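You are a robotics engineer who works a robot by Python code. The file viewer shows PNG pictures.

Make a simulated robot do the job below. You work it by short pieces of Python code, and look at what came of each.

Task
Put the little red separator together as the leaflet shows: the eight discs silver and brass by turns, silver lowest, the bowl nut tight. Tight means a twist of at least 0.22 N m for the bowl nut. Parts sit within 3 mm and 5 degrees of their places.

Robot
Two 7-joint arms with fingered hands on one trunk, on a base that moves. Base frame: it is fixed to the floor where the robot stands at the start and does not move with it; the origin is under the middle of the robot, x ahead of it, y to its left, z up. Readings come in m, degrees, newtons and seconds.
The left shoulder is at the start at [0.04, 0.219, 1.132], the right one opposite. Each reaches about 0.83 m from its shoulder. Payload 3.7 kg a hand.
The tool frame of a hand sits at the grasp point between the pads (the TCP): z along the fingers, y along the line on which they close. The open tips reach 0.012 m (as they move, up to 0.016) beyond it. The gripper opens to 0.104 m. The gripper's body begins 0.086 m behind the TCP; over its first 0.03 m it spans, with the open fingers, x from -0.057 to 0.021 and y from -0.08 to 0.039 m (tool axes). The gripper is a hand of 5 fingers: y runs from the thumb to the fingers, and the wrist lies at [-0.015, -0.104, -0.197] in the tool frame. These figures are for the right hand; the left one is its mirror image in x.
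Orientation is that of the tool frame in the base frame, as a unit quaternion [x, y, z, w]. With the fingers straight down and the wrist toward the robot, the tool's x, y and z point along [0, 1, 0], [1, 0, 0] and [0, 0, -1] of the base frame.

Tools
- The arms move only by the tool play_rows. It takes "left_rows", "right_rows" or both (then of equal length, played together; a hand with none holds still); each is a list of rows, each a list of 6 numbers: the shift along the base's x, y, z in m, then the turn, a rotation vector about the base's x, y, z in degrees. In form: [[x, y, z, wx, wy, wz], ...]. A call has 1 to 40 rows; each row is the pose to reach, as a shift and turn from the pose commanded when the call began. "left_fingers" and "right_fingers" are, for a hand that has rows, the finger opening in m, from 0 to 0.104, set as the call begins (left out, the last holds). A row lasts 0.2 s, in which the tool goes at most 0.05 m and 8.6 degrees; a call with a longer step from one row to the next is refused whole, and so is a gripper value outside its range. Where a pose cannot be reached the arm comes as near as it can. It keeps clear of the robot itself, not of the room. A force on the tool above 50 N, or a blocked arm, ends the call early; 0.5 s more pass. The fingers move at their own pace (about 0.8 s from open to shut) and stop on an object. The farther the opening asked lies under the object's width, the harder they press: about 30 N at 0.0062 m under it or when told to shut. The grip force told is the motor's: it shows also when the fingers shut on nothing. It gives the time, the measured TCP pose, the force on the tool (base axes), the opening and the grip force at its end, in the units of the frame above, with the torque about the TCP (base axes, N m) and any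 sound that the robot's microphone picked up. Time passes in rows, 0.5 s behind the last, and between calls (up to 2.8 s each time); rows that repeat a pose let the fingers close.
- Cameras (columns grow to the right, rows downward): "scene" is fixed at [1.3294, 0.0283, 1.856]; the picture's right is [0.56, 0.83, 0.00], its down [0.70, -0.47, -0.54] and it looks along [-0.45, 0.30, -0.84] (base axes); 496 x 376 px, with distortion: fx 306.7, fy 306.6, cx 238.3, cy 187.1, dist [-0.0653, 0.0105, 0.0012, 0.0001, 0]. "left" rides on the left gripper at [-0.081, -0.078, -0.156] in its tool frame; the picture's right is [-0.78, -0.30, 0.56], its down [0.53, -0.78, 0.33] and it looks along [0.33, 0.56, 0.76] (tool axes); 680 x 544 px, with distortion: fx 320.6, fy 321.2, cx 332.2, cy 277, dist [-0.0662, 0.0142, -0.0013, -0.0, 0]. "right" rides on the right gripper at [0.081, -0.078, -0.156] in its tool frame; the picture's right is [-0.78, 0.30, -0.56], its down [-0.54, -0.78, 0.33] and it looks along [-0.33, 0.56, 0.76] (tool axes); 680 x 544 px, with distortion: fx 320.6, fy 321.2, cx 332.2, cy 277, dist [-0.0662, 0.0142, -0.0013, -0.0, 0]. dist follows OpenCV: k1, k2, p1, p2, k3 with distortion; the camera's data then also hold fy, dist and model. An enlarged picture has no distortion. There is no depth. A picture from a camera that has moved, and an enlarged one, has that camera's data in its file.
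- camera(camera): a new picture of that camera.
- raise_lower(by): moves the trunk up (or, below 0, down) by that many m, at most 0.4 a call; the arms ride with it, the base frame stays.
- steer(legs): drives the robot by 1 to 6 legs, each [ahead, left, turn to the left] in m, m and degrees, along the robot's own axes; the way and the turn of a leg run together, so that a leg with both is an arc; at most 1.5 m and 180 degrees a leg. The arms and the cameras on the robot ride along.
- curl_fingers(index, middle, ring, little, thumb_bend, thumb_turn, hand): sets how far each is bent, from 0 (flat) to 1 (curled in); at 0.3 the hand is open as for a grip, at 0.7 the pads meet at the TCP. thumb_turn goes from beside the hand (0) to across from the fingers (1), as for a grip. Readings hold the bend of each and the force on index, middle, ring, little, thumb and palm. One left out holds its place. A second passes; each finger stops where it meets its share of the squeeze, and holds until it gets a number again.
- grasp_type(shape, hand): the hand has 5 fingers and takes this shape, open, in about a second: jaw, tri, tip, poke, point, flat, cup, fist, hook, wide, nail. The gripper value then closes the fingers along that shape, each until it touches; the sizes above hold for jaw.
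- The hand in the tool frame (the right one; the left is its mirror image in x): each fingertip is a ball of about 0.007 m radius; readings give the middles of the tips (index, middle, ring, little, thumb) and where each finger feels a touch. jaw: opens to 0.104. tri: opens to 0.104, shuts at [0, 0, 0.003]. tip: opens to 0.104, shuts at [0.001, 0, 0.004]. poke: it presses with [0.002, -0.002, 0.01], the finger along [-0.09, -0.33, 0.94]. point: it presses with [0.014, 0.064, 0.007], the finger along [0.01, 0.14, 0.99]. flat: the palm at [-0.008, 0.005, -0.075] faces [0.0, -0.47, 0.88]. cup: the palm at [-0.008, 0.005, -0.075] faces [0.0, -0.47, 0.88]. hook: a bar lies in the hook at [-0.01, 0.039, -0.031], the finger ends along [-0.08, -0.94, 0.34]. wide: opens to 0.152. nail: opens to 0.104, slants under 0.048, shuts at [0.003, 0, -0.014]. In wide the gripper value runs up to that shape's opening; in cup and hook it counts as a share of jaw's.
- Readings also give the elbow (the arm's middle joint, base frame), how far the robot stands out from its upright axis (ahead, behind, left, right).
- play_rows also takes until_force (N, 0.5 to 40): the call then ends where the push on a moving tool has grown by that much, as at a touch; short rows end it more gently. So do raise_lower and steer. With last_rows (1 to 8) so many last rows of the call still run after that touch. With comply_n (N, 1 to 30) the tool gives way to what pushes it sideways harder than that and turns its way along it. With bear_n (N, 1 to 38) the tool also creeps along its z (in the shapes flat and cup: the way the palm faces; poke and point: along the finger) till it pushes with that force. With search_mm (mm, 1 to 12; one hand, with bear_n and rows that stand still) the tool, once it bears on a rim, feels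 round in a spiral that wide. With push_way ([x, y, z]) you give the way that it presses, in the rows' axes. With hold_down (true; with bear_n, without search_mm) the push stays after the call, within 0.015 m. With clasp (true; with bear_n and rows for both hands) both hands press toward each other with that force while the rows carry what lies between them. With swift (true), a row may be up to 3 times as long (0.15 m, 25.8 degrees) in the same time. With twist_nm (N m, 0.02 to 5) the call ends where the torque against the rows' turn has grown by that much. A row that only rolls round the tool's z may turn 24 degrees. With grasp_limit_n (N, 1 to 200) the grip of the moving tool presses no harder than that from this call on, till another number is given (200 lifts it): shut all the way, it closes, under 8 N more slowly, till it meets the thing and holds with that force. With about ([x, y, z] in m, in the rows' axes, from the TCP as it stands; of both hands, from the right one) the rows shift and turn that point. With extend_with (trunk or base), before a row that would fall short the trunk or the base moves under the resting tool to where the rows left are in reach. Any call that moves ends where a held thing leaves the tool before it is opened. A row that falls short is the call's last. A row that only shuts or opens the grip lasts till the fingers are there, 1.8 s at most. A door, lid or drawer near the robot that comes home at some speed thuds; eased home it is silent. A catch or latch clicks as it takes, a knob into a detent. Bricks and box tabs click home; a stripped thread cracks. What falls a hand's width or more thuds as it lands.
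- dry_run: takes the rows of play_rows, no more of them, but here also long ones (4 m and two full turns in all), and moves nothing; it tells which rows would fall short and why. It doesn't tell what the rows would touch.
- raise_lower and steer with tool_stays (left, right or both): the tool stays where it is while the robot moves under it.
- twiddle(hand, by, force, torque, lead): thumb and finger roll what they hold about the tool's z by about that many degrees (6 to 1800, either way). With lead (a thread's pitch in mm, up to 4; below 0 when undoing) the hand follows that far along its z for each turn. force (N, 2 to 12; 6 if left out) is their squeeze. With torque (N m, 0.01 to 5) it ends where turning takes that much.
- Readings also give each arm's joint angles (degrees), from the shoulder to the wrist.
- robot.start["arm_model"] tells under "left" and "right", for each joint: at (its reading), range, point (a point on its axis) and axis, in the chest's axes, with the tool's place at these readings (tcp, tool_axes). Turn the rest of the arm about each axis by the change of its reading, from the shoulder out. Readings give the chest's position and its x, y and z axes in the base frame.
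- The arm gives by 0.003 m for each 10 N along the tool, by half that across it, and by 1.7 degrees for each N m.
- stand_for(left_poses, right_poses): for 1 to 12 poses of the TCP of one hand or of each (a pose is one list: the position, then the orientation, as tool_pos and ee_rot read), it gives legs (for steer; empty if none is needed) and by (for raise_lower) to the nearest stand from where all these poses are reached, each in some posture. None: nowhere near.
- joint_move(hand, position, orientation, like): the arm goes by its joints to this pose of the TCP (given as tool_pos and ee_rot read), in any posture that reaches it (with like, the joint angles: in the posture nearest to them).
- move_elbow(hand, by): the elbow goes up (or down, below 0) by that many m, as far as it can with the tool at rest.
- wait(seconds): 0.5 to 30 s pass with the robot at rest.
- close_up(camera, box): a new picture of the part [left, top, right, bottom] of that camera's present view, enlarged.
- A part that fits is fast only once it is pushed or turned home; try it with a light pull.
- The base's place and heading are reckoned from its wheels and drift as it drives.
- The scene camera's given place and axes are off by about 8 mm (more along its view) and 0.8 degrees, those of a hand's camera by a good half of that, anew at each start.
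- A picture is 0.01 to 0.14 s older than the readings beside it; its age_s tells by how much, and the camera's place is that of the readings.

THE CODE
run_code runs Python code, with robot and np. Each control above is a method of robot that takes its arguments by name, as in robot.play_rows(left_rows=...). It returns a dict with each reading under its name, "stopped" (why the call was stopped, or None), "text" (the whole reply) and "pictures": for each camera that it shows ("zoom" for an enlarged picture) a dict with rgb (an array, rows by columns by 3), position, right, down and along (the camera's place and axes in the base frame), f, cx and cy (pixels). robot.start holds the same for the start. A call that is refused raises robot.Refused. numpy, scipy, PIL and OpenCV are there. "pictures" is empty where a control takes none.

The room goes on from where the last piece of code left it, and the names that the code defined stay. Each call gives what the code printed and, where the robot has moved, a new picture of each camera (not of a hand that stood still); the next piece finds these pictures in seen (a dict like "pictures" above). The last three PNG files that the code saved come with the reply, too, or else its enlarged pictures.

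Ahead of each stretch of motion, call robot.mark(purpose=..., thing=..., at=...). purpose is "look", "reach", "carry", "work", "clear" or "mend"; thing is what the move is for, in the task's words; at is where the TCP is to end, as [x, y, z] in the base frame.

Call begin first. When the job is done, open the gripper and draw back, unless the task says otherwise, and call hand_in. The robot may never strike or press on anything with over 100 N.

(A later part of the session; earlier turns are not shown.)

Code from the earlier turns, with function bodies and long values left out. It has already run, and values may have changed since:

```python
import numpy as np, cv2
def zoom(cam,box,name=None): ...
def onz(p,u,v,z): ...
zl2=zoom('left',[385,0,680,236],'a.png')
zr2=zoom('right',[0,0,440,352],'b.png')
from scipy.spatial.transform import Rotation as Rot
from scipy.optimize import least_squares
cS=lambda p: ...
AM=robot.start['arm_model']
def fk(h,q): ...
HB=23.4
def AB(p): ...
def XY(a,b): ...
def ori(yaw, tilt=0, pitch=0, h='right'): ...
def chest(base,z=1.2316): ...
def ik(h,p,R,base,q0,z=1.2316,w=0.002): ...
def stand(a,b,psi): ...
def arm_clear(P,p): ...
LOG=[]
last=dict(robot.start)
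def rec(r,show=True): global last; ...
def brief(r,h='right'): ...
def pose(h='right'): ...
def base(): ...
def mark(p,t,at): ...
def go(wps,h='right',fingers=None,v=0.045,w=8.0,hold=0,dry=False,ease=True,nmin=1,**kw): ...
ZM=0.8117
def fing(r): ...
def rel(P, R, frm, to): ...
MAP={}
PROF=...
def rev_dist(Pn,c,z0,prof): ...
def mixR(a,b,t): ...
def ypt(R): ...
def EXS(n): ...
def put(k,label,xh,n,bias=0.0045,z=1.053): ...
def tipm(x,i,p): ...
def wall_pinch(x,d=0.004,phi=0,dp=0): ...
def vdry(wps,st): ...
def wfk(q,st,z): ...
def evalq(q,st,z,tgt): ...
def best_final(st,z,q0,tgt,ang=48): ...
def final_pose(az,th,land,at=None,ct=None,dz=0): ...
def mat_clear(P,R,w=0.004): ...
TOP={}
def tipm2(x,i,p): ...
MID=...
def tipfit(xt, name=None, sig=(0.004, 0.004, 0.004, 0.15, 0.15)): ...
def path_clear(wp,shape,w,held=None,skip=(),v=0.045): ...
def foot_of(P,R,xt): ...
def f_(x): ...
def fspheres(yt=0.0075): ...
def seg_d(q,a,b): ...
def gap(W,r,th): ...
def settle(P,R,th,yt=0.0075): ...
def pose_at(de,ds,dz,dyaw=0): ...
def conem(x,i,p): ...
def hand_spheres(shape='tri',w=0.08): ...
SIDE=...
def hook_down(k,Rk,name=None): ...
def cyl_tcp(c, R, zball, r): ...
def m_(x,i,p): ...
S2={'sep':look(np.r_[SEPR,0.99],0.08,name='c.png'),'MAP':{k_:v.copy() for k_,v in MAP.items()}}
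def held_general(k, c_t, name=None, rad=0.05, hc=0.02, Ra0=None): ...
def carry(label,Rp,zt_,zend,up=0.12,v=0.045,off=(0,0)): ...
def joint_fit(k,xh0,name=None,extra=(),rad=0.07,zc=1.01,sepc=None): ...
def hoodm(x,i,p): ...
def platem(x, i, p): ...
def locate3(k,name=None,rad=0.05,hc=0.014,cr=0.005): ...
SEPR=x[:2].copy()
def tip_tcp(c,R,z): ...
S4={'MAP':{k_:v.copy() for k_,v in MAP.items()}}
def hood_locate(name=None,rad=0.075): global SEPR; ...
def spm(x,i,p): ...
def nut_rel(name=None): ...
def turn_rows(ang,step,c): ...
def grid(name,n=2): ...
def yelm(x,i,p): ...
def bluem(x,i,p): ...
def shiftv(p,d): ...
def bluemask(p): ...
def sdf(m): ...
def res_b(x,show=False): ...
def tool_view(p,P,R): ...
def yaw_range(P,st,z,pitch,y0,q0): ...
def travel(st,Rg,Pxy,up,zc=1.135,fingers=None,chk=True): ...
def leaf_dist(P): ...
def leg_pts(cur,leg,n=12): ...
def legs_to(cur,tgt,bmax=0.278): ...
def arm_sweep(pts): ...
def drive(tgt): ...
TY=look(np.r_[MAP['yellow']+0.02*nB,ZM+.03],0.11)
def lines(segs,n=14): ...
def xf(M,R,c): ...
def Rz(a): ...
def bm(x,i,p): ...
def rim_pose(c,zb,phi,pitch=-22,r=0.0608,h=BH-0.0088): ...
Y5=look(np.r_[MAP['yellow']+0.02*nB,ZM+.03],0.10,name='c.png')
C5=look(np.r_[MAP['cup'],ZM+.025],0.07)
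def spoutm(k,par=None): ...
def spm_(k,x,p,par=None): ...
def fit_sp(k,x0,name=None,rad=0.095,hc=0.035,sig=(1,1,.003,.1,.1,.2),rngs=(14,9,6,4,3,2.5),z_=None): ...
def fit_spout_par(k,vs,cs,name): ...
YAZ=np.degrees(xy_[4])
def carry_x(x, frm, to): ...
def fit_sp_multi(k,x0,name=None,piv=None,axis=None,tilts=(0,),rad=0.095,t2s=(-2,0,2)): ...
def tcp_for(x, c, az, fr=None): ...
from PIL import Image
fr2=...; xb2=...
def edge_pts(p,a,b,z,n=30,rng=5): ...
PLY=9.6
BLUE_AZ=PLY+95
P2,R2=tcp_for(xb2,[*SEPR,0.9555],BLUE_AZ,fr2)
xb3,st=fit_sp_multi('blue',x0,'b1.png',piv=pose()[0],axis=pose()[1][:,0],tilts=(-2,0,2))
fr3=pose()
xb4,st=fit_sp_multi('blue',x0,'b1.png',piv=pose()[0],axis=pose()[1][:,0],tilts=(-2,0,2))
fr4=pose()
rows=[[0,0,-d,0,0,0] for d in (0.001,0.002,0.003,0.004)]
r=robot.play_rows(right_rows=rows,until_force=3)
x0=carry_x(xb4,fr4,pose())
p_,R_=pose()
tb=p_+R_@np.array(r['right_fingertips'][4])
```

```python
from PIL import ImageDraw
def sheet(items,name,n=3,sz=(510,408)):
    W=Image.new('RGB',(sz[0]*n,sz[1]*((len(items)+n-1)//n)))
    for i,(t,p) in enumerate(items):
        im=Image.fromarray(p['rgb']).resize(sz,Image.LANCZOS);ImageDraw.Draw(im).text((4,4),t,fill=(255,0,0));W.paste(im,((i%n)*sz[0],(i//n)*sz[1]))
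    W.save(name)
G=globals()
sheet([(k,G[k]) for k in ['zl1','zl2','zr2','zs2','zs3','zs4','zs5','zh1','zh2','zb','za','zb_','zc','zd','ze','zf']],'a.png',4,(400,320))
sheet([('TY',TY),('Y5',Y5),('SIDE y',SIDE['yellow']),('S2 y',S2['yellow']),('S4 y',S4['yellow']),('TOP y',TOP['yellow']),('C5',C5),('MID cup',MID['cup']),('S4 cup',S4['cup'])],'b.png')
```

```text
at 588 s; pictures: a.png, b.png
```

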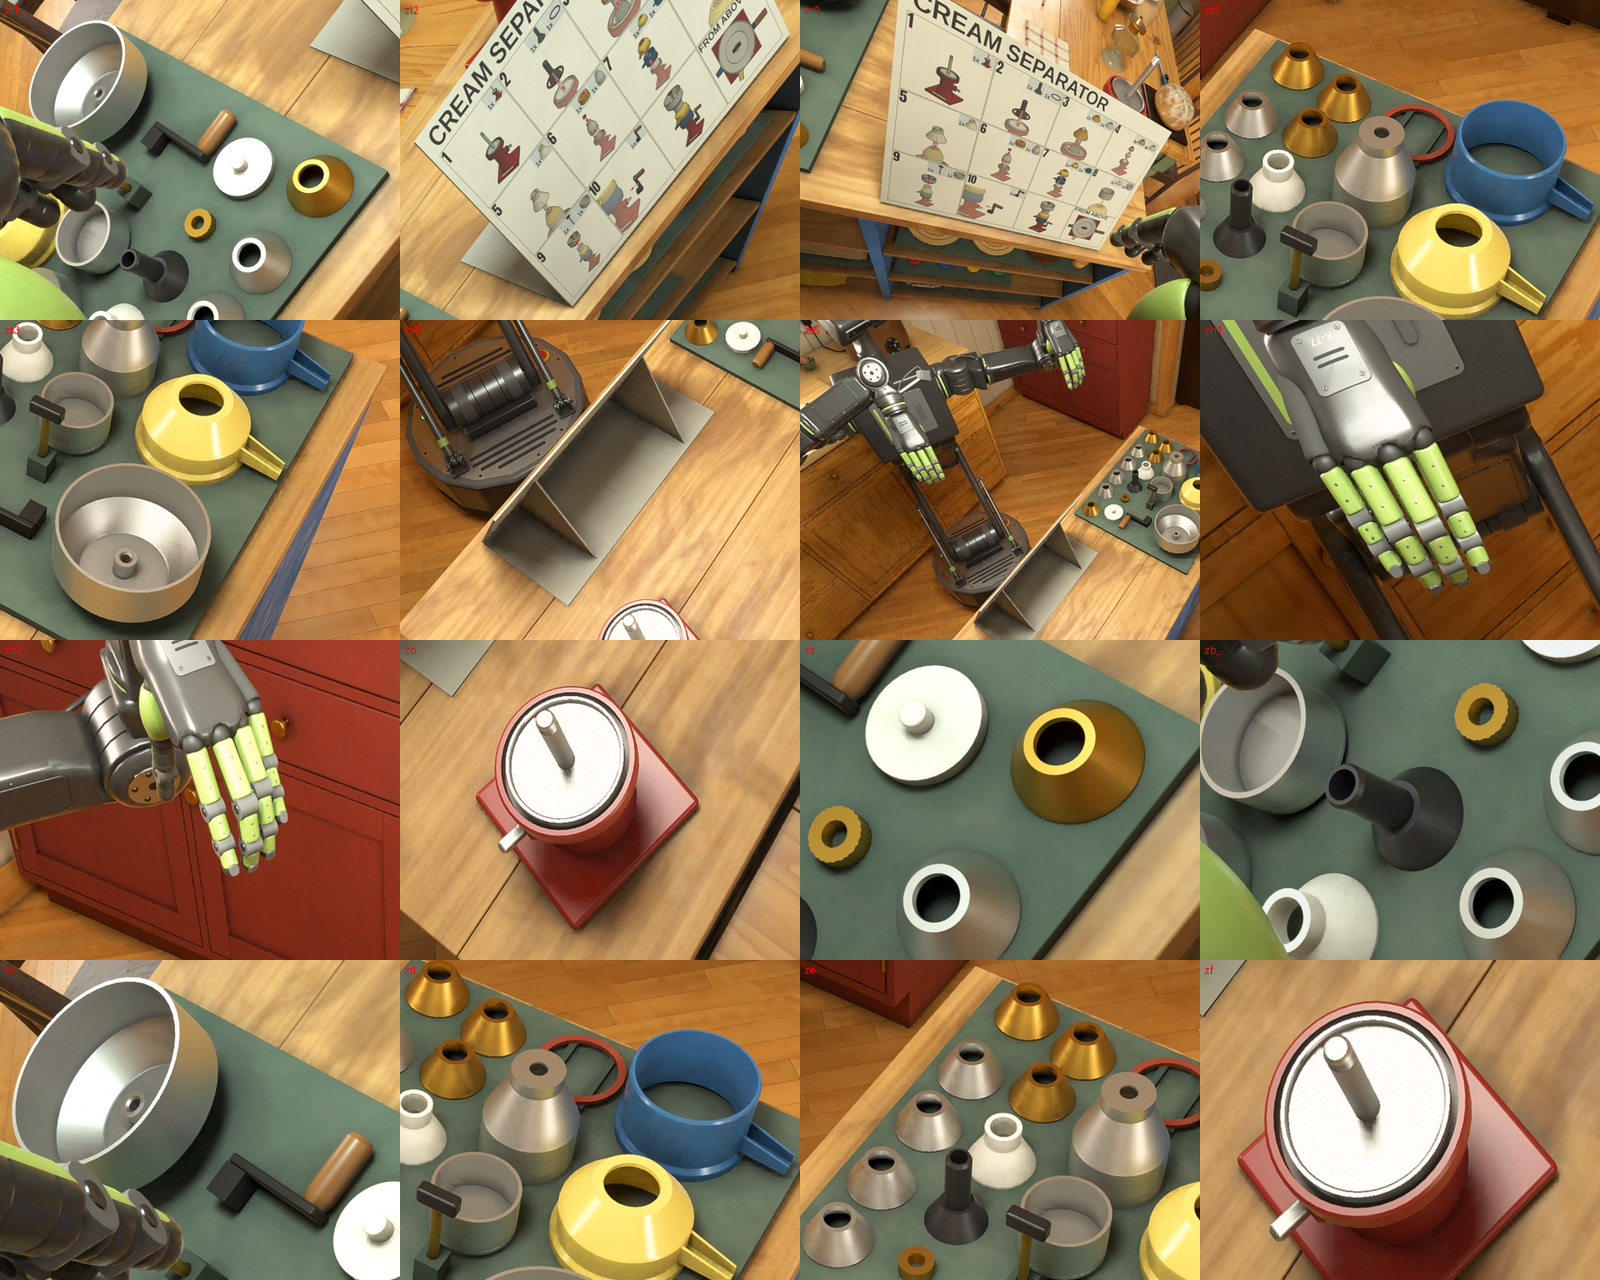

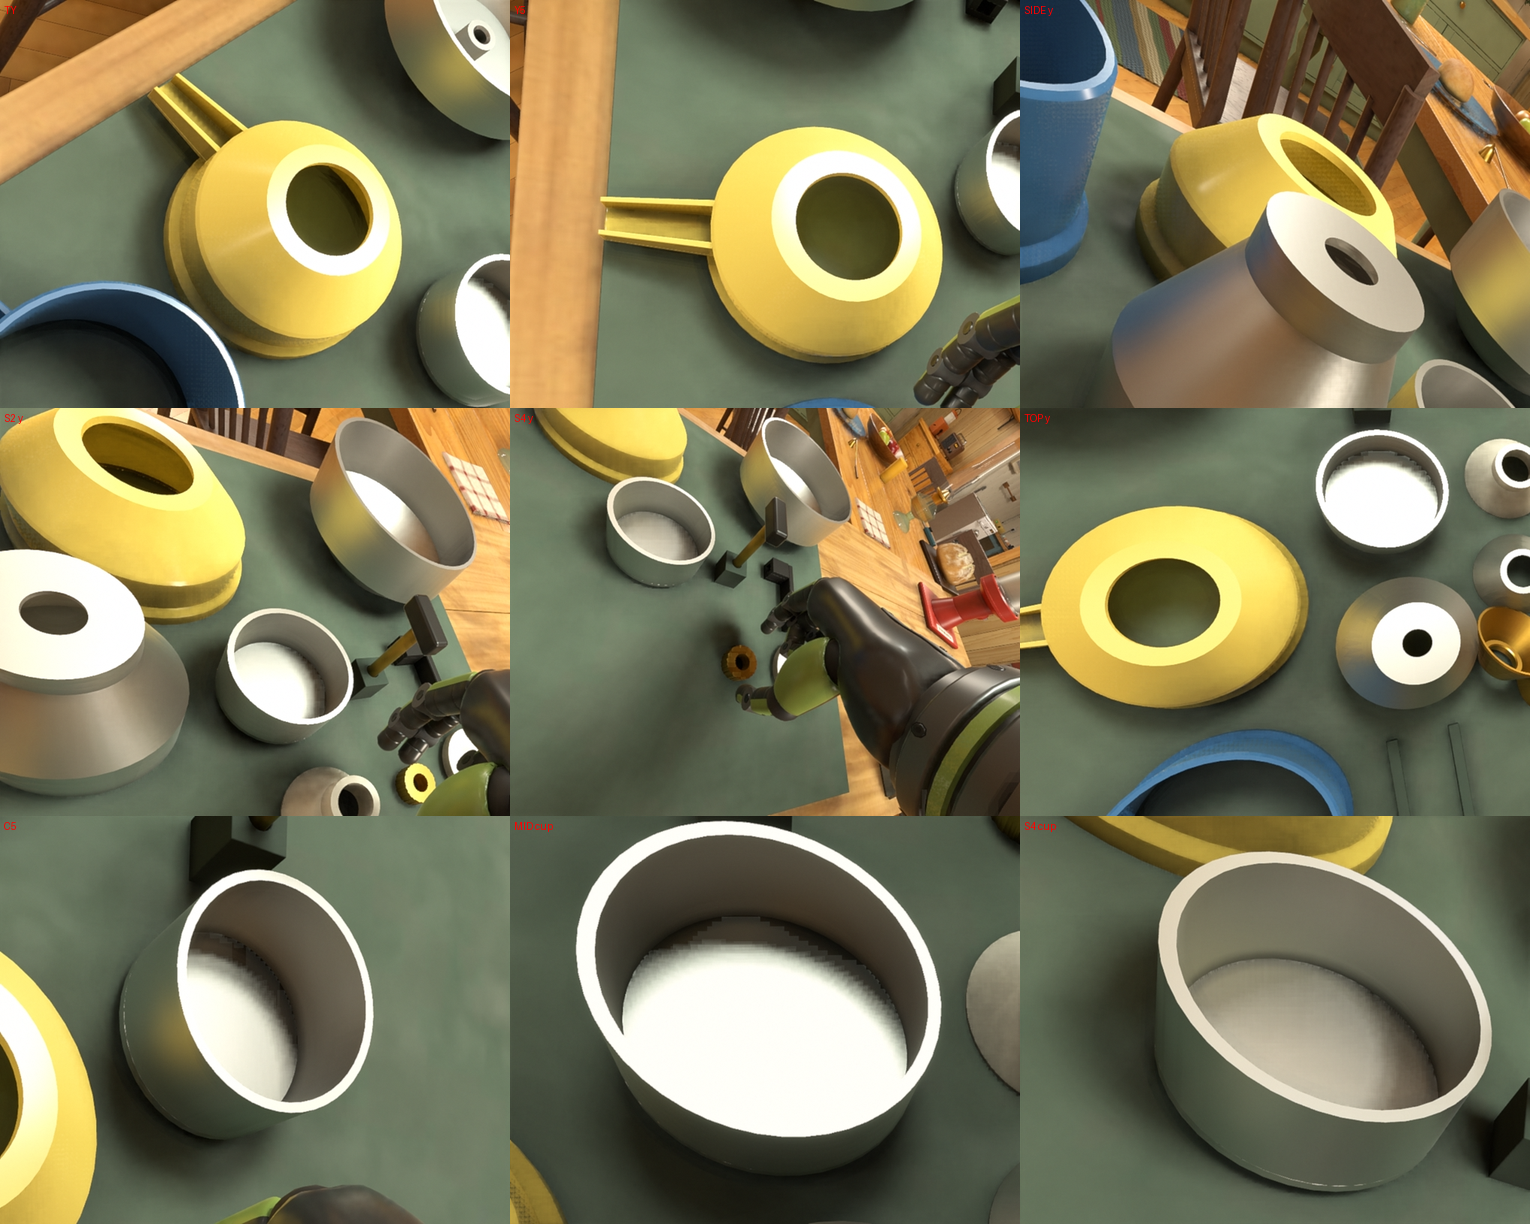

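```python
sheet([(k,G[k]) for k in ['z1','z2','z3','a1','a2','a3','V2','z4','V3','z5','z6','z7','z8','z9','z10','z11','zl','zl_','c1','W1','W2','W3','s1','s2','s3','s4','W4','d1','Lz','Lt']],'a.png',6,(270,216))
```

```text
at 588 s; pictures: a.png
```

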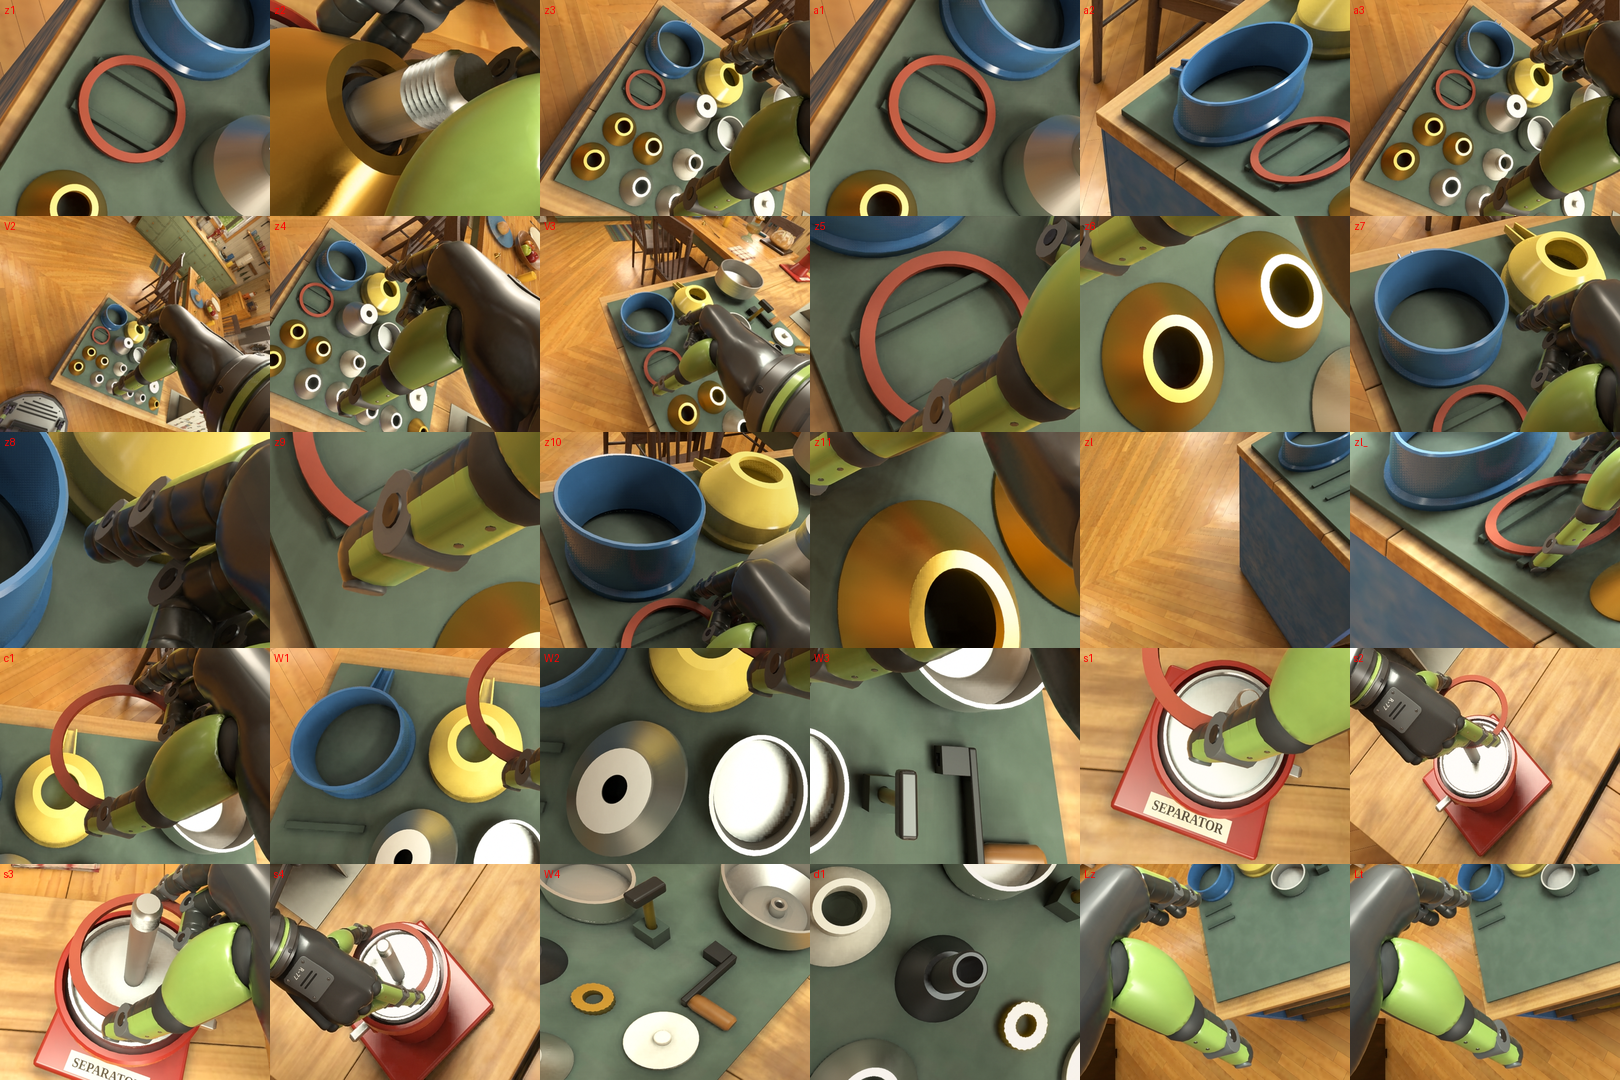

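```python
c=robot.camera(camera='left')['pictures']['left']
Image.fromarray(c['rgb']).save('a.png')
Image.fromarray(zr2['rgb'][240:430,320:620]).resize((1500,950),Image.LANCZOS).save('b.png')
Image.fromarray(zl2['rgb'][0:480,250:680]).resize((1075,1200),Image.LANCZOS).save('c.png')
```

```text
at 588 s; pictures: a.png, b.png, c.png
```

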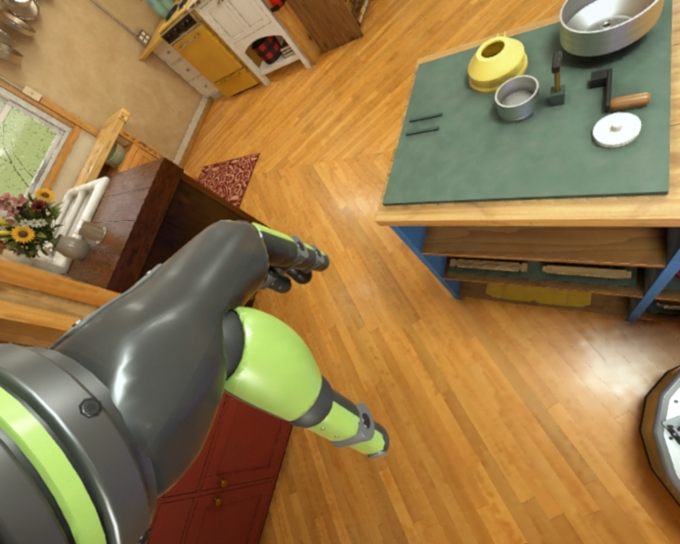

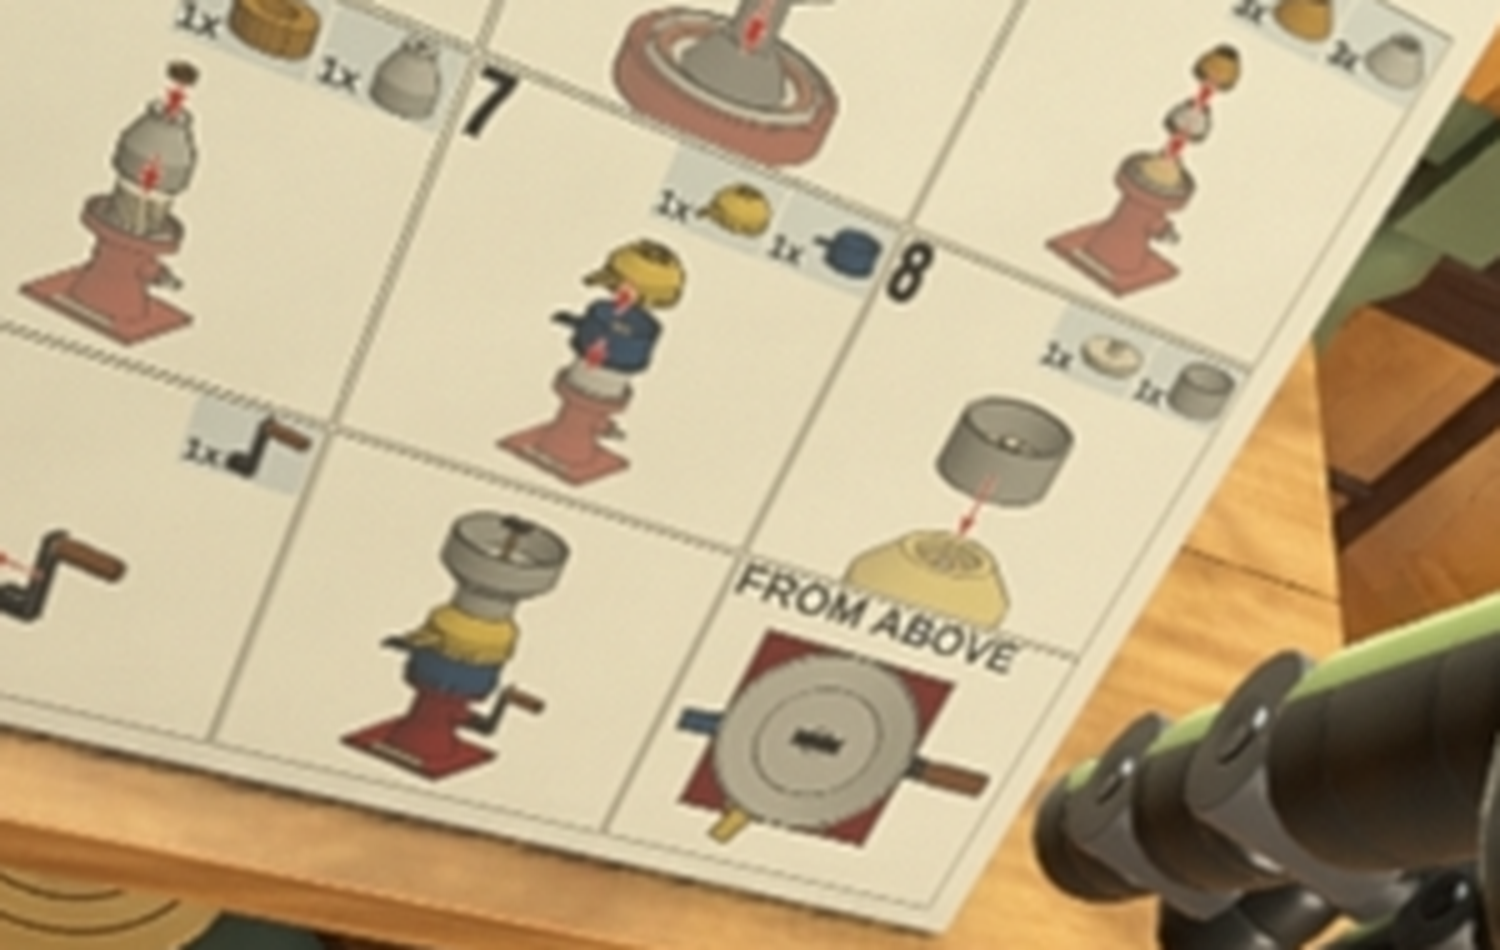

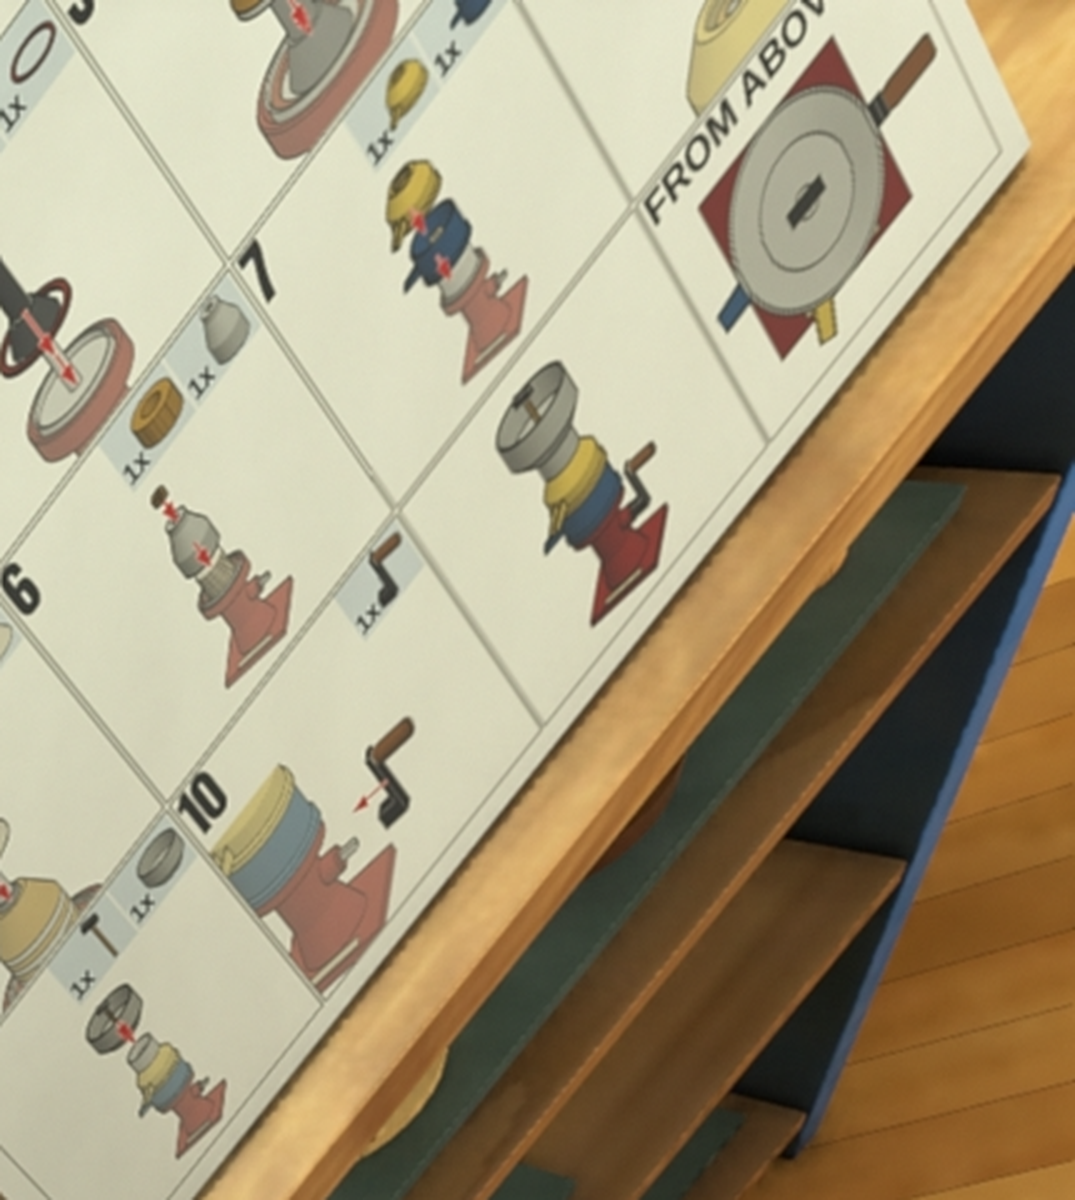

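```python
print(AM['right']['range'],AM['left']['range']);print(AM['right'].keys())
print(last['right_joint angles'],last['left_joint angles'],pose('left'))
print(AB(MAP['yellow']),AB(SEPR),YAZ)
for l in LOG[-400::25]:
    if 'right_joint angles' in l: print(l['t'],np.round(l['right_joint angles']),l.get('robot x, y, heading'),ypt(Rot.from_quat(l['right_ee_rot']).as_matrix()))
```

```text
[[-66.0, 170.0], [-23.0, 147.0], [-147.0, 147.0], [2.0, 144.0], [-164.0, 164.0], [-115.0, 115.0], [-172.0, 172.0]] [[-66.0, 170.0], [-23.0, 147.0], [-147.0, 147.0], [2.0, 144.0], [-164.0, 164.0], [-115.0, 115.0], [-172.0, 172.0]]
dict_keys(['at', 'range', 'point', 'axis', 'slides', 'tcp', 'tool_axes'])
[98.2, 75.0, -100.2, 62.4, -102.2, 82.5, -111.8] [84.3, 78.7, -23.9, 97.4, 85.1, -114.6, 13.1] (array([0.0739, 0.4356, 1.2864]), array([[-0.897 ,  0.4421,  0.    ],
       [ 0.4421,  0.897 ,  0.    ],
       [ 0.    ,  0.    , -1.    ]]))
[-0.4411  0.9778] [0.3739 0.9745] 23.644178347754895
1.7 [ 114.   16.  -74.  103. -100.  104.  -96.] [-0.0014, 0.0004, -0.1] [-23.4  -0.2  -0. ]
68.0 [ 102.   44.  -80.   62. -111.   78. -149.] [0.1704, 0.291, 23.9] [-14.2  -0.2   0.1]
114.5 [  68.  -18. -105.   58. -163.   77.  -75.] [0.1804, 0.2578, 33.5] [ 4.   1.7 20.1]
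154.5 [  99.   58.  -90.   84. -128.   56. -128.] [0.1804, 0.2578, 33.5] [-4.7 -0.1 19.9]
215.6 [ 105.   60. -110.   88. -134.   44. -111.] [0.2923, -0.0015, 33.2] [-6.   3.3 21.9]
282.0 [  98.   15. -116.   72.  -68.   90.   14.] [0.0262, 0.6128, 33.2] [-131.8   -0.4  -16.1]
341.7 [ 112.   54. -119.   83. -121.   44. -117.] [0.2915, -0.005, 33.9] [-5.4  2.2 16.3]
398.8 [ 106.   45. -112.   74. -113.   66. -111.] [0.2957, 0.0015, 33.2] [-23.9  -0.8   1.9]
458.9 [ 105.   45. -106.   70. -110.   66. -122.] [0.299, 0.0055, 33.1] [-18.3  -0.1   0.2]
at 588 s; pictures: none, as the robot has not moved
```

```python
print(robot.start['text'][-1500:])
print(sorted(set(round(l['chest position'][2],2) for l in LOG if 'chest position' in l)))
def spout_pose(c,zb,az,tilt=0,pitch=0,s=0.079,h=0.0168,opt=2):
    yaw=az+90 if opt==2 else az-90
    R=ori(yaw,tilt,pitch);u=np.array([np.cos(np.radians(az)),np.sin(np.radians(az)),0])
    return np.r_[c,zb+h]+u*s-R@[0,0,0.004],R
P,R=spout_pose(MAP['yellow'],ZM,YAZ,tilt=10);print(P,R.round(2))
lo,hi=np.array(AM['right']['range']).T
def best_ik(P,R,st,z,q7s=(-150,0,150)):
    out=[]
    for q7 in q7s:
      for q0 in ([100,45,-110,70,-110,70],[90,80,-100,60,-90,95]):
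        q,e,J=ik('right',P,R,st,np.r_[q0,q7].astype(float),z=z,w=0.004)
        if e<0.15: out.append((round(float(np.minimum(q-lo,hi-q).min())),q.round(0).astype(int).tolist(),round(float(arm_clear(J,P)),3),AB(J[3]).round(2).tolist(),round(float(J[3][2]),2)))
    return max(out) if out else None
for psi in (10,40,60,80,95):
    for A in (-0.6,-0.45,-0.3,-0.15):
        for z in (1.2178,1.10):
            b=best_ik(*spout_pose(MAP['yellow'],ZM,YAZ,tilt=-5),stand(A,0.272,psi),z,(-150,150))
            if b: print('pick',psi,A,z,b)
```

```text
t: 0.0
left_tool_pos: [0.3552, 0.4717, 1.1963]
left_ee_rot: [0.707, 0.707, -0.001, -0.001]
left_ft_force: [-0.1, 0.2, -0.4]
left_moment: [0.02, -0.04, 0.0]
left_width: 0.1039
left_grasp_force: 0.0
left_shape: jaw
left_bend: [0.3, 0.3, 0.3, 0.3, 0.3, 0.97]
left_finger forces: [0.0, 0.0, 0.0, 0.0, 0.1, 0.1]
left_fingertips: [[-0.0054, 0.0575, 0.0031], [0.011, 0.0592, 0.0038], [0.0282, 0.0602, -0.001], [0.0432, 0.0572, -0.0202], [0.0006, -0.0585, 0.002]]
left_joint angles: [81.0, 78.0, -20.1, 98.5, 84.5, -115.3, 13.8]
left_elbow: [0.117, 0.5302, 1.1407]
right_tool_pos: [0.426, 0.0097, 1.1489]
right_ee_rot: [0.707, 0.707, -0.001, 0.0]
right_ft_force: [0.0, 0.7, -0.2]
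right_moment: [-0.01, 0.06, 0.0]
right_width: 0.1039
right_grasp_force: 0.1
right_shape: jaw
right_bend: [0.3, 0.3, 0.3, 0.3, 0.3, 0.97]
right_finger forces: [0.1, 0.0, 0.1, 0.0, 0.1, 0.1]
right_fingertips: [[0.0061, 0.058, 0.0035], [-0.0108, 0.0594, 0.0036], [-0.0282, 0.0591, -0.0002], [-0.0422, 0.0569, -0.0188], [0.0005, -0.0589, 0.0026]]
right_joint angles: [113.8, 16.2, -74.1, 102.8, -100.0, 104.3, -96.3]
right_elbow: [0.3221, -0.2915, 1.2652]
trunk travel left (down, up): [-0.369, 0.102]
robot x, y, heading: [-0.0014, 0.0004, -0.1]
stands out: [0.503, 0.363, 0.594, 0.348]
chest position: [0.0025, 0.002, 1.1296]
chest axes: [[1.0, 0.0, -0.0013], [0.0, 1.0, -0.0021], [0.0013, 0.0021, 1.0]]
[1.21, 1.22]
[0.7952 0.8251 0.8324] [[-0.9  -0.4  -0.16]
 [-0.39  0.92 -0.07]
 [ 0.17  0.   -0.98]]
pick 60 -0.6 1.1 (23, [81, 88, -112, 25, -23, 80, 74], 0.316, [-0.39, 0.77], 1.09)
pick 60 -0.45 1.2178 (25, [45, 71, -69, 27, -35, 62, 81], 0.248, [-0.31, 0.78], 1.14)
pick 60 -0.45 1.1 (44, [86, 85, -103, 46, -41, 64, 95], 0.191, [-0.26, 0.78], 1.09)
pick 60 -0.3 1.2178 (9, [61, 51, -66, 11, -55, 62, 90], 0.209, [-0.27, 0.78], 1.12)
pick 60 -0.3 1.1 (38, [76, 67, -82, 40, -57, 61, 110], 0.135, [-0.2, 0.8], 1.07)
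pick 80 -0.45 1.2178 (28, [19, 86, -119, 31, 52, 68, 54], 0.341, [-0.4, 0.81], 1.18)
pick 80 -0.45 1.1 (30, [120, 117, -103, 48, -74, 80, 98], 0.225, [-0.29, 0.76], 1.03)
pick 80 -0.3 1.2178 (36, [52, 85, -110, 38, 7, 49, 76], 0.243, [-0.28, 0.81], 1.18)
pick 80 -0.3 1.1 (29, [113, 103, -118, 53, -57, 61, 109], 0.138, [-0.2, 0.8], 1.07)
pick 80 -0.15 1.1 (34, [77, 78, -91, 36, -49, 56, 113], 0.107, [-0.18, 0.81], 1.08)
pick 95 -0.45 1.1 (18, [114, 129, -81, 34, -84, 89, 87], 0.294, [-0.36, 0.76], 1.03)
pick 95 -0.3 1.2178 (24, [141, 123, -113, 33, -85, 71, 92], 0.22, [-0.29, 0.77], 1.09)
pick 95 -0.3 1.1 (24, [117, 123, -97, 50, -78, 75, 107], 0.179, [-0.24, 0.78], 1.02)
pick 95 -0.15 1.2178 (9, [43, 78, -138, 19, -133, -57, -102], 0.221, [-0.28, 0.79], 1.15)
pick 95 -0.15 1.1 (27, [120, 104, -120, 42, -63, 62, 113], 0.122, [-0.19, 0.8], 1.06)
at 588 s; pictures: none, as the robot has not moved
```

```python
YEL_AZ=PLY+160
for tl in (-5,10):
  for psi in (-20,0,20,40,60,80):
    for A in (-0.05,0.08,0.2,0.32,0.45):
        b=best_ik(*spout_pose(SEPR,1.001,YEL_AZ,tilt=tl),stand(A,0.272,psi),1.2178,(-30,60))
        if b and b[0]>=3: print('place',tl,psi,A,b)
```

```text
place -5 20 -0.05 (4, [98, 45, -115, 35, -97, 111, -54], 0.154, [0.27, 0.68], 1.24)
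place -5 60 -0.05 (6, [69, 116, -86, 66, -100, 109, -51], 0.154, [0.27, 0.68], 1.26)
place -5 80 -0.05 (10, [72, 137, -104, 57, -94, 98, -62], 0.154, [0.2, 0.69], 1.28)
place -5 80 0.08 (7, [71, 136, -94, 78, -92, 108, -39], 0.154, [0.32, 0.69], 1.28)
place 10 20 -0.05 (10, [106, 54, -122, 61, -100, 105, -31], 0.15, [0.31, 0.65], 1.26)
place 10 20 0.08 (4, [103, 41, -117, 61, -94, 111, -18], 0.15, [0.37, 0.68], 1.26)
place 10 60 -0.05 (14, [67, 123, -86, 84, -104, 101, -33], 0.15, [0.29, 0.65], 1.28)
place 10 80 0.08 (6, [72, 141, -94, 93, -100, 104, -23], 0.15, [0.34, 0.67], 1.29)
at 588 s; pictures: none, as the robot has not moved
```

```python
so=np.array([l['stands out'] for l in LOG if 'stands out' in l]);print(so.min(0),so[-1])
hs=[(round(l['t']),*AB(np.array(l['robot x, y, heading'][:2])).round(3),round(l['robot x, y, heading'][2]-HB)) for l in LOG if 'robot x, y, heading' in l]
print([h for i,h in enumerate(hs) if i==0 or h[1:]!=hs[i-1][1:]][-8:])
for tl in (3,10):
  for psi in (50,60,70):
    for A in (-0.52,-0.45,-0.38,-0.3):
      for z in (1.2178,1.15):
        b=best_ik(*spout_pose(MAP['yellow'],ZM,YAZ,tilt=tl),stand(A,0.272,psi),z,(120,))
        if b and b[0]>10: print('pick',tl,psi,A,z,b)
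for tl in (3,10):
  for psi in (40,50,60,70):
    for A in (-0.15,-0.1,-0.05,0.0):
        b=best_ik(*spout_pose(SEPR,1.001,YEL_AZ,tilt=tl),stand(A,0.272,psi),1.2178,(-30,))
        if b and b[0]>=8: print('place',tl,psi,A,b)
z_=zoom('scene',[0,0,260,300],'a.png')
```

```text
[0.431 0.3   0.591 0.273] [0.478 0.302 0.591 0.704]
[(385, np.float64(-0.371), np.float64(0.27), 10), (397, np.float64(0.116), np.float64(0.272), 10), (410, np.float64(-0.459), np.float64(0.268), 10), (423, np.float64(0.127), np.float64(0.27), 10), (435, np.float64(-0.292), np.float64(0.27), 10), (456, np.float64(0.114), np.float64(0.277), 10), (560, np.float64(-0.74), np.float64(0.266), 25), (578, np.float64(0.219), np.float64(0.274), 40)]
pick 3 70 -0.45 1.15 (21, [54, 84, -99, 23, -10, 76, 81], 0.281, [-0.34, 0.8], 1.11)
pick 3 70 -0.38 1.15 (26, [61, 81, -93, 28, -24, 70, 90], 0.233, [-0.29, 0.81], 1.11)
pick 3 70 -0.3 1.15 (20, [61, 71, -75, 22, -43, 70, 98], 0.198, [-0.26, 0.81], 1.09)
place 3 50 -0.15 (10, [76, 108, -84, 60, -114, 105, -56], 0.154, [0.22, 0.65], 1.24)
place 3 60 -0.15 (19, [70, 121, -92, 58, -104, 96, -58], 0.154, [0.19, 0.66], 1.27)
place 3 60 -0.1 (13, [71, 121, -89, 69, -106, 102, -50], 0.154, [0.24, 0.66], 1.26)
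place 3 70 -0.15 (16, [74, 131, -101, 52, -102, 91, -64], 0.154, [0.15, 0.67], 1.27)
place 3 70 -0.1 (14, [73, 133, -97, 65, -103, 96, -54], 0.154, [0.2, 0.66], 1.28)
place 3 70 -0.05 (14, [71, 133, -94, 74, -101, 100, -46], 0.154, [0.25, 0.66], 1.28)
place 3 70 0.0 (10, [72, 131, -91, 81, -101, 105, -38], 0.154, [0.3, 0.67], 1.28)
place 10 50 -0.15 (14, [75, 112, -86, 70, -116, 101, -47], 0.15, [0.23, 0.63], 1.24)
place 10 60 -0.15 (22, [70, 125, -93, 68, -108, 93, -49], 0.15, [0.2, 0.64], 1.27)
place 10 60 -0.1 (16, [72, 125, -90, 77, -109, 99, -41], 0.15, [0.25, 0.64], 1.27)
place 10 60 -0.05 (10, [74, 123, -88, 84, -109, 105, -34], 0.15, [0.3, 0.65], 1.26)
place 10 70 -0.15 (11, [72, 136, -101, 63, -104, 87, -54], 0.15, [0.16, 0.64], 1.28)
place 10 70 -0.1 (10, [71, 137, -98, 73, -105, 92, -45], 0.15, [0.21, 0.64], 1.28)
place 10 70 -0.05 (11, [73, 136, -94, 82, -106, 98, -38], 0.15, [0.26, 0.64], 1.28)
place 10 70 0.0 (12, [72, 134, -92, 88, -104, 103, -30], 0.15, [0.31, 0.65], 1.28)
at 588 s; pictures: a.png
```

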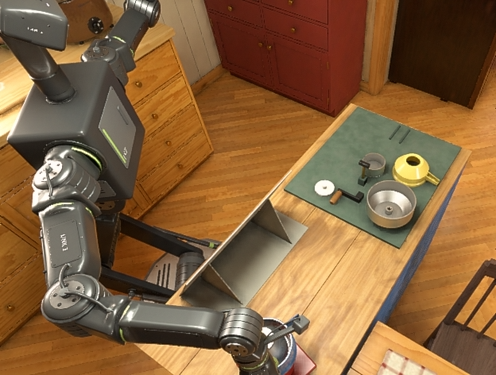

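```python
Vs=cS(robot.camera(camera='scene')['pictures']['scene'])
zq=cS(z_)
for nm,(u,v) in dict(chest_corner_floor=(214,150),chest_floor2=(60,310),cup1=(336,115),cup2=(222,68)).items(): print(nm,AB(onz(zq,u,v,0)).round(2))
for h in (0.8,0.9,1.0,1.1): print(h,AB(onz(zq,170,15,h)).round(2))
res=[]
for tl in (-8,-3,2):
  for psi in (65,72,80):
    for A in (-0.2,-0.15,-0.1):
        st=stand(A,0.272,psi)
        a=best_ik(*spout_pose(MAP['yellow'],ZM,YAZ,tilt=tl),st,1.10,(110,));b=best_ik(*spout_pose(SEPR,1.001,YEL_AZ,tilt=tl),st,1.2178,(-50,))
        if a and b and min(a[0],b[0])>8: print(tl,psi,A,a,b)
```

```text
chest_corner_floor [-0.62 -0.46]
chest_floor2 [ 0.7  -0.35]
cup1 [-1.39  0.07]
cup2 [-1.37 -1.05]
0.8 [-0.77 -0.62]
0.9 [-0.65 -0.45]
1.0 [-0.53 -0.27]
1.1 [-0.41 -0.09]
-8 65 -0.15 (12, [79, 47, -74, 14, -68, 61, 109], 0.118, [-0.2, 0.78], 1.06) (17, [72, 115, -100, 33, -98, 98, -79], 0.154, [0.14, 0.71], 1.25)
-8 72 -0.15 (32, [77, 66, -84, 34, -59, 55, 116], 0.093, [-0.17, 0.81], 1.07) (18, [82, 118, -105, 20, -103, 97, -88], 0.154, [0.1, 0.73], 1.23)
-8 80 -0.1 (27, [75, 70, -84, 29, -57, 55, 115], 0.093, [-0.17, 0.8], 1.07) (16, [79, 131, -107, 34, -99, 98, -79], 0.154, [0.13, 0.71], 1.25)
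-3 65 -0.2 (16, [78, 54, -76, 18, -62, 67, 108], 0.137, [-0.22, 0.8], 1.06) (16, [81, 112, -103, 18, -106, 92, -87], 0.154, [0.08, 0.72], 1.23)
-3 72 -0.15 (10, [77, 56, -72, 12, -65, 67, 107], 0.134, [-0.22, 0.79], 1.06) (21, [75, 126, -106, 38, -97, 93, -75], 0.154, [0.12, 0.7], 1.26)
-3 80 -0.15 (28, [75, 76, -88, 30, -48, 60, 111], 0.118, [-0.19, 0.81], 1.08) (18, [83, 129, -108, 20, -103, 91, -87], 0.154, [0.08, 0.72], 1.23)
at 588 s; pictures: none, as the robot has not moved
```

```python
def ob(yb,tilt=0,pitch=0): return ori(yb+HB,tilt,pitch)
def Pab(a,b,z): return np.r_[XY(a,b),z]
def seqdry(seq):
    p0,R0_=pose();rows=[]
    for P,R,st in seq:
        P,R=rel(P,R,st,base());rows.append(np.r_[P-p0,Rot.from_matrix(R@R0_.T).as_rotvec(degrees=True)].round(4).tolist())
    r=robot.dry_run(right_rows=rows);return r['text']
def seqsim(seq,q=None,z=1.2178,show=True):
    q=np.array(last['right_joint angles']) if q is None else q;p0,R0_=pose();b0=base();prev=(p0,R0_)
    for P,R,st in seq:
        cur=rel(P,R,st,b0);n=int(max(np.linalg.norm(cur[0]-prev[0])/.05,np.degrees(Rot.from_matrix(cur[1]@prev[1].T).magnitude())/10))+1;m=999;em=0;cl=9
        for t in np.linspace(0,1,n+1)[1:]:
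            Pi,Ri=rel(prev[0]*(1-t)+cur[0]*t,mixR(prev[1],cur[1],t),b0,st);q,e,J=ik('right',Pi,Ri,st,q,z=z,w=0.004);m=min(m,np.minimum(q-lo,hi-q).min());em=max(em,e);cl=min(cl,arm_clear(J,Pi))
        prev=cur
        if show: print(q.round(0),'margin',round(m),'err',round(em,2),'leaf',round(cl,3),'elbow',AB(J[3]).round(2),J[3][2].round(2))
    return q
stP=stand(-0.33,0.272,78);stY=stand(-0.13,0.272,65);b0=base();p0,R0_=pose();TL=-3
Pg,Rg=spout_pose(MAP['yellow'],ZM,YAZ,tilt=TL);Pp,Rp=spout_pose(SEPR,1.001,YEL_AZ,tilt=TL)
print(AB(Pg),ypt(Rg),AB(Pp),ypt(Rp),AB(p0))
seq=[(p0+[0,0,0.05],R0_,b0),(Pab(0.45,0.95,1.13),ob(-80,0,-20),b0),(Pab(0.44,0.9,1.13),ob(-160,0,-20),b0),(Pab(0.46,0.88,1.13),ob(-240,0,-12),b0),
     (Pg+[0,0,0.12],ob(-255,TL,-3),stP),(Pg,Rg,stP),(Pg+[0,0,0.10],Rg,stP),(Pab(-0.33,0.98,1.02),ob(-210,0,-8),stP),(Pab(-0.1,0.94,1.10),ob(-150,0,-8),stP),(Pp+[0,0,0.09],Rp,stY),(Pp,Rp,stY)]
seqsim(seq);print(seqdry(seq))
```

```text
[-0.4414  1.0566] [90.2 -3.  -0. ] [0.3301 0.909 ] [-123.8   -3.    -0. ] [0.4125 1.0244]
[ 104.   73.  -99.   59. -104.   89. -115.] margin 26 err 0.0 leaf 0.206 elbow [0.52 0.72] 1.24
[ 132.   81. -114.   76. -105.  115.  -72.] margin 0 err 0.01 leaf 0.211 elbow [0.56 0.69] 1.26
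[ 155.   76. -147.   78.  -74.  115.   18.] margin 0 err 1.61 leaf 0.163 elbow [0.56 0.68] 1.29
[ 167.   89. -143.   73.  -69.  114.   94.] margin 0 err 1.49 leaf 0.156 elbow [0.59 0.67] 1.23
[ 170.  104. -147.   39.  -83.   86.   95.] margin 0 err 0.3 leaf 0.213 elbow [-0.26  0.8 ] 1.15
[ 170.  117. -147.   39.  -87.   69.   99.] margin 0 err 0.54 leaf 0.188 elbow [-0.26  0.78] 1.08
[ 159.  111. -133.   49.  -88.   78.  110.] margin 5 err 0.0 leaf 0.178 elbow [-0.24  0.79] 1.12
[116. 107. -97.  56. -80. 115.  65.] margin 0 err 0.0 leaf 0.171 elbow [-0.19  0.79] 1.18
[ 59. 131. -80.  64. -75. 114. -20.] margin 0 err 0.01 leaf 0.181 elbow [-0.11  0.71] 1.32
[ 52. 125. -84.  47. -91. 102. -72.] margin 2 err 0.0 leaf 0.122 elbow [0.16 0.68] 1.32
[ 63. 122. -99.  51. -91.  94. -65.] margin 17 err 0.0 leaf 0.147 elbow [0.17 0.69] 1.28
right hand would fall short: row 3, 4, 5, 6, 7, 8, 9 (row 3: joint 3, 6 at its end (1 is at the shoulder); short by 0.037 m and 56.0 degrees; another posture of the arm reaches the last pose; with extend_with the robot looks for a place from which the rows are in reach)
right fingertips at the last pose, as now bent (base frame): [[0.97, -0.573, 1.018], [0.954, -0.563, 1.018], [0.949, -0.55, 1.088], [0.94, -0.542, 1.094], [0.969, -0.558, 1.019]]
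at 588 s; pictures: scene
```

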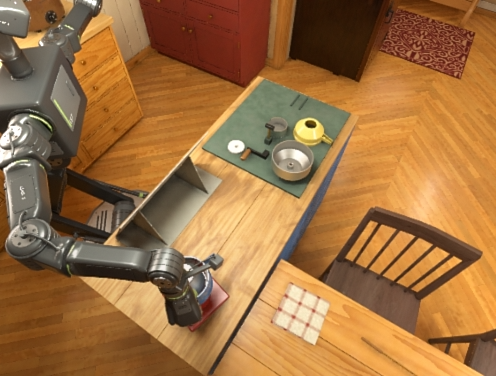

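```python
ax7=np.array(AM['right']['axis'][6]);TA=np.array(AM['right']['tool_axes']);print(ax7,TA,TA@ax7,TA.T@ax7)
def ikc(P,R,st,q0,z=1.2178):
    # IK that also keeps joints off their limits
    c,Rc=chest(st,z);pl=Rc.T@(np.array(P)-c);Rl=Rc.T@R;q0=np.clip(np.array(q0,float),lo+1,hi-1)
    def f(q):
        a,b,_=fk('right',q);m=np.minimum(q-lo,hi-q);return np.r_[(a-pl)*100,Rot.from_matrix(b@Rl.T).as_rotvec()*20,(q-q0)*0.001,np.maximum(0,35-m)*0.003]
    s=least_squares(f,q0,bounds=(lo,hi));return s.x,np.linalg.norm(s.fun[:6])
qa,e=ikc(p0+[0,0,0.07],R0_,b0,last['right_joint angles']);print(qa.round(),e)
qg,e=ikc(Pg,Rg,stP,[55,85,-108,38,-10,55,85]);print(qg.round(),e)
qh,e=ikc(Pg+[0,0,0.1],Rg,stP,qg);print(qh.round(),e)
qp,e=ikc(Pp+[0,0,0.09],Rp,stY,[70,122,-95,55,-100,98,-65]);print(qp.round(),e)
for t in np.linspace(0,1,9):
    P,R,J=wfk(qa*(1-t)+qh*t,b0*(1-t)+stP*t,1.2178);print(AB(P).round(2),P[2].round(2),ypt(R),round(arm_clear(J,P),3))
print()
for t in np.linspace(0,1,9):
    P,R,J=wfk(qh*(1-t)+qp*t,stP*(1-t)+stY*t,1.2178);print(AB(P).round(2),P[2].round(2),ypt(R),round(arm_clear(J,P),3))
```

```text
[ 0.603   0.0026 -0.7977] [[ 0.0001  1.      0.0034]
 [ 1.     -0.0001  0.0015]
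 [ 0.0015  0.0034 -1.    ]] [-0.0001  0.6018  0.7986] [0.0015 0.6003 0.7998]
[ 114.   72. -110.   58. -100.   89. -115.] 0.0002529617800102136
[  47.   83. -106.   34.    7.   55.   75.] 0.0005674304316101712
[ 49.  97. -84.  49. -21.  56.  93.] 0.00040109883078985115
[ 38. 125. -92.  47. -72.  93. -73.] 0.0003069838509150488
[0.41 1.02] 1.07 [-39.4   0.1 -20.7] 0.23
[0.27 1.04] 1.03 [-59.8   7.  -32.5] 0.175
[0.15 1.05] 0.99 [-88.1   3.  -43.6] 0.156
[0.04 1.06] 0.96 [-126.   -11.9  -47.7] 0.145
[-0.05  1.06] 0.94 [-163.4  -25.7  -41.4] 0.14
[-0.14  1.06] 0.92 [-193.5  -29.5  -29.4] 0.141
[-0.23  1.06] 0.91 [140.6 -25.3 -16.7] 0.144
[-0.33  1.06] 0.92 [115.6 -15.8  -6.4] 0.173
[-0.44  1.06] 0.93 [90.2 -3.   0. ] 0.243

[-0.44  1.06] 0.93 [90.2 -3.   0. ] 0.243
[-0.33  1.07] 0.94 [107.4 -12.7 -10.9] 0.217
[-0.22  1.08] 0.95 [125.4 -15.4 -22.6] 0.203
[-0.12  1.08] 0.96 [146.6 -10.9 -31.5] 0.201
[-0.02  1.07] 0.99 [-189.4   -1.4  -34.3] 0.212
[0.08 1.04] 1.01 [-166.8    7.1  -29.9] 0.224
[0.17 1.01] 1.04 [-149.     9.8  -20.6] 0.237
[0.25 0.96] 1.07 [-135.3    6.2   -9.7] 0.202
[0.33 0.91] 1.11 [-123.8   -3.     0. ] 0.153
at 588 s; pictures: none, as the robot has not moved
```

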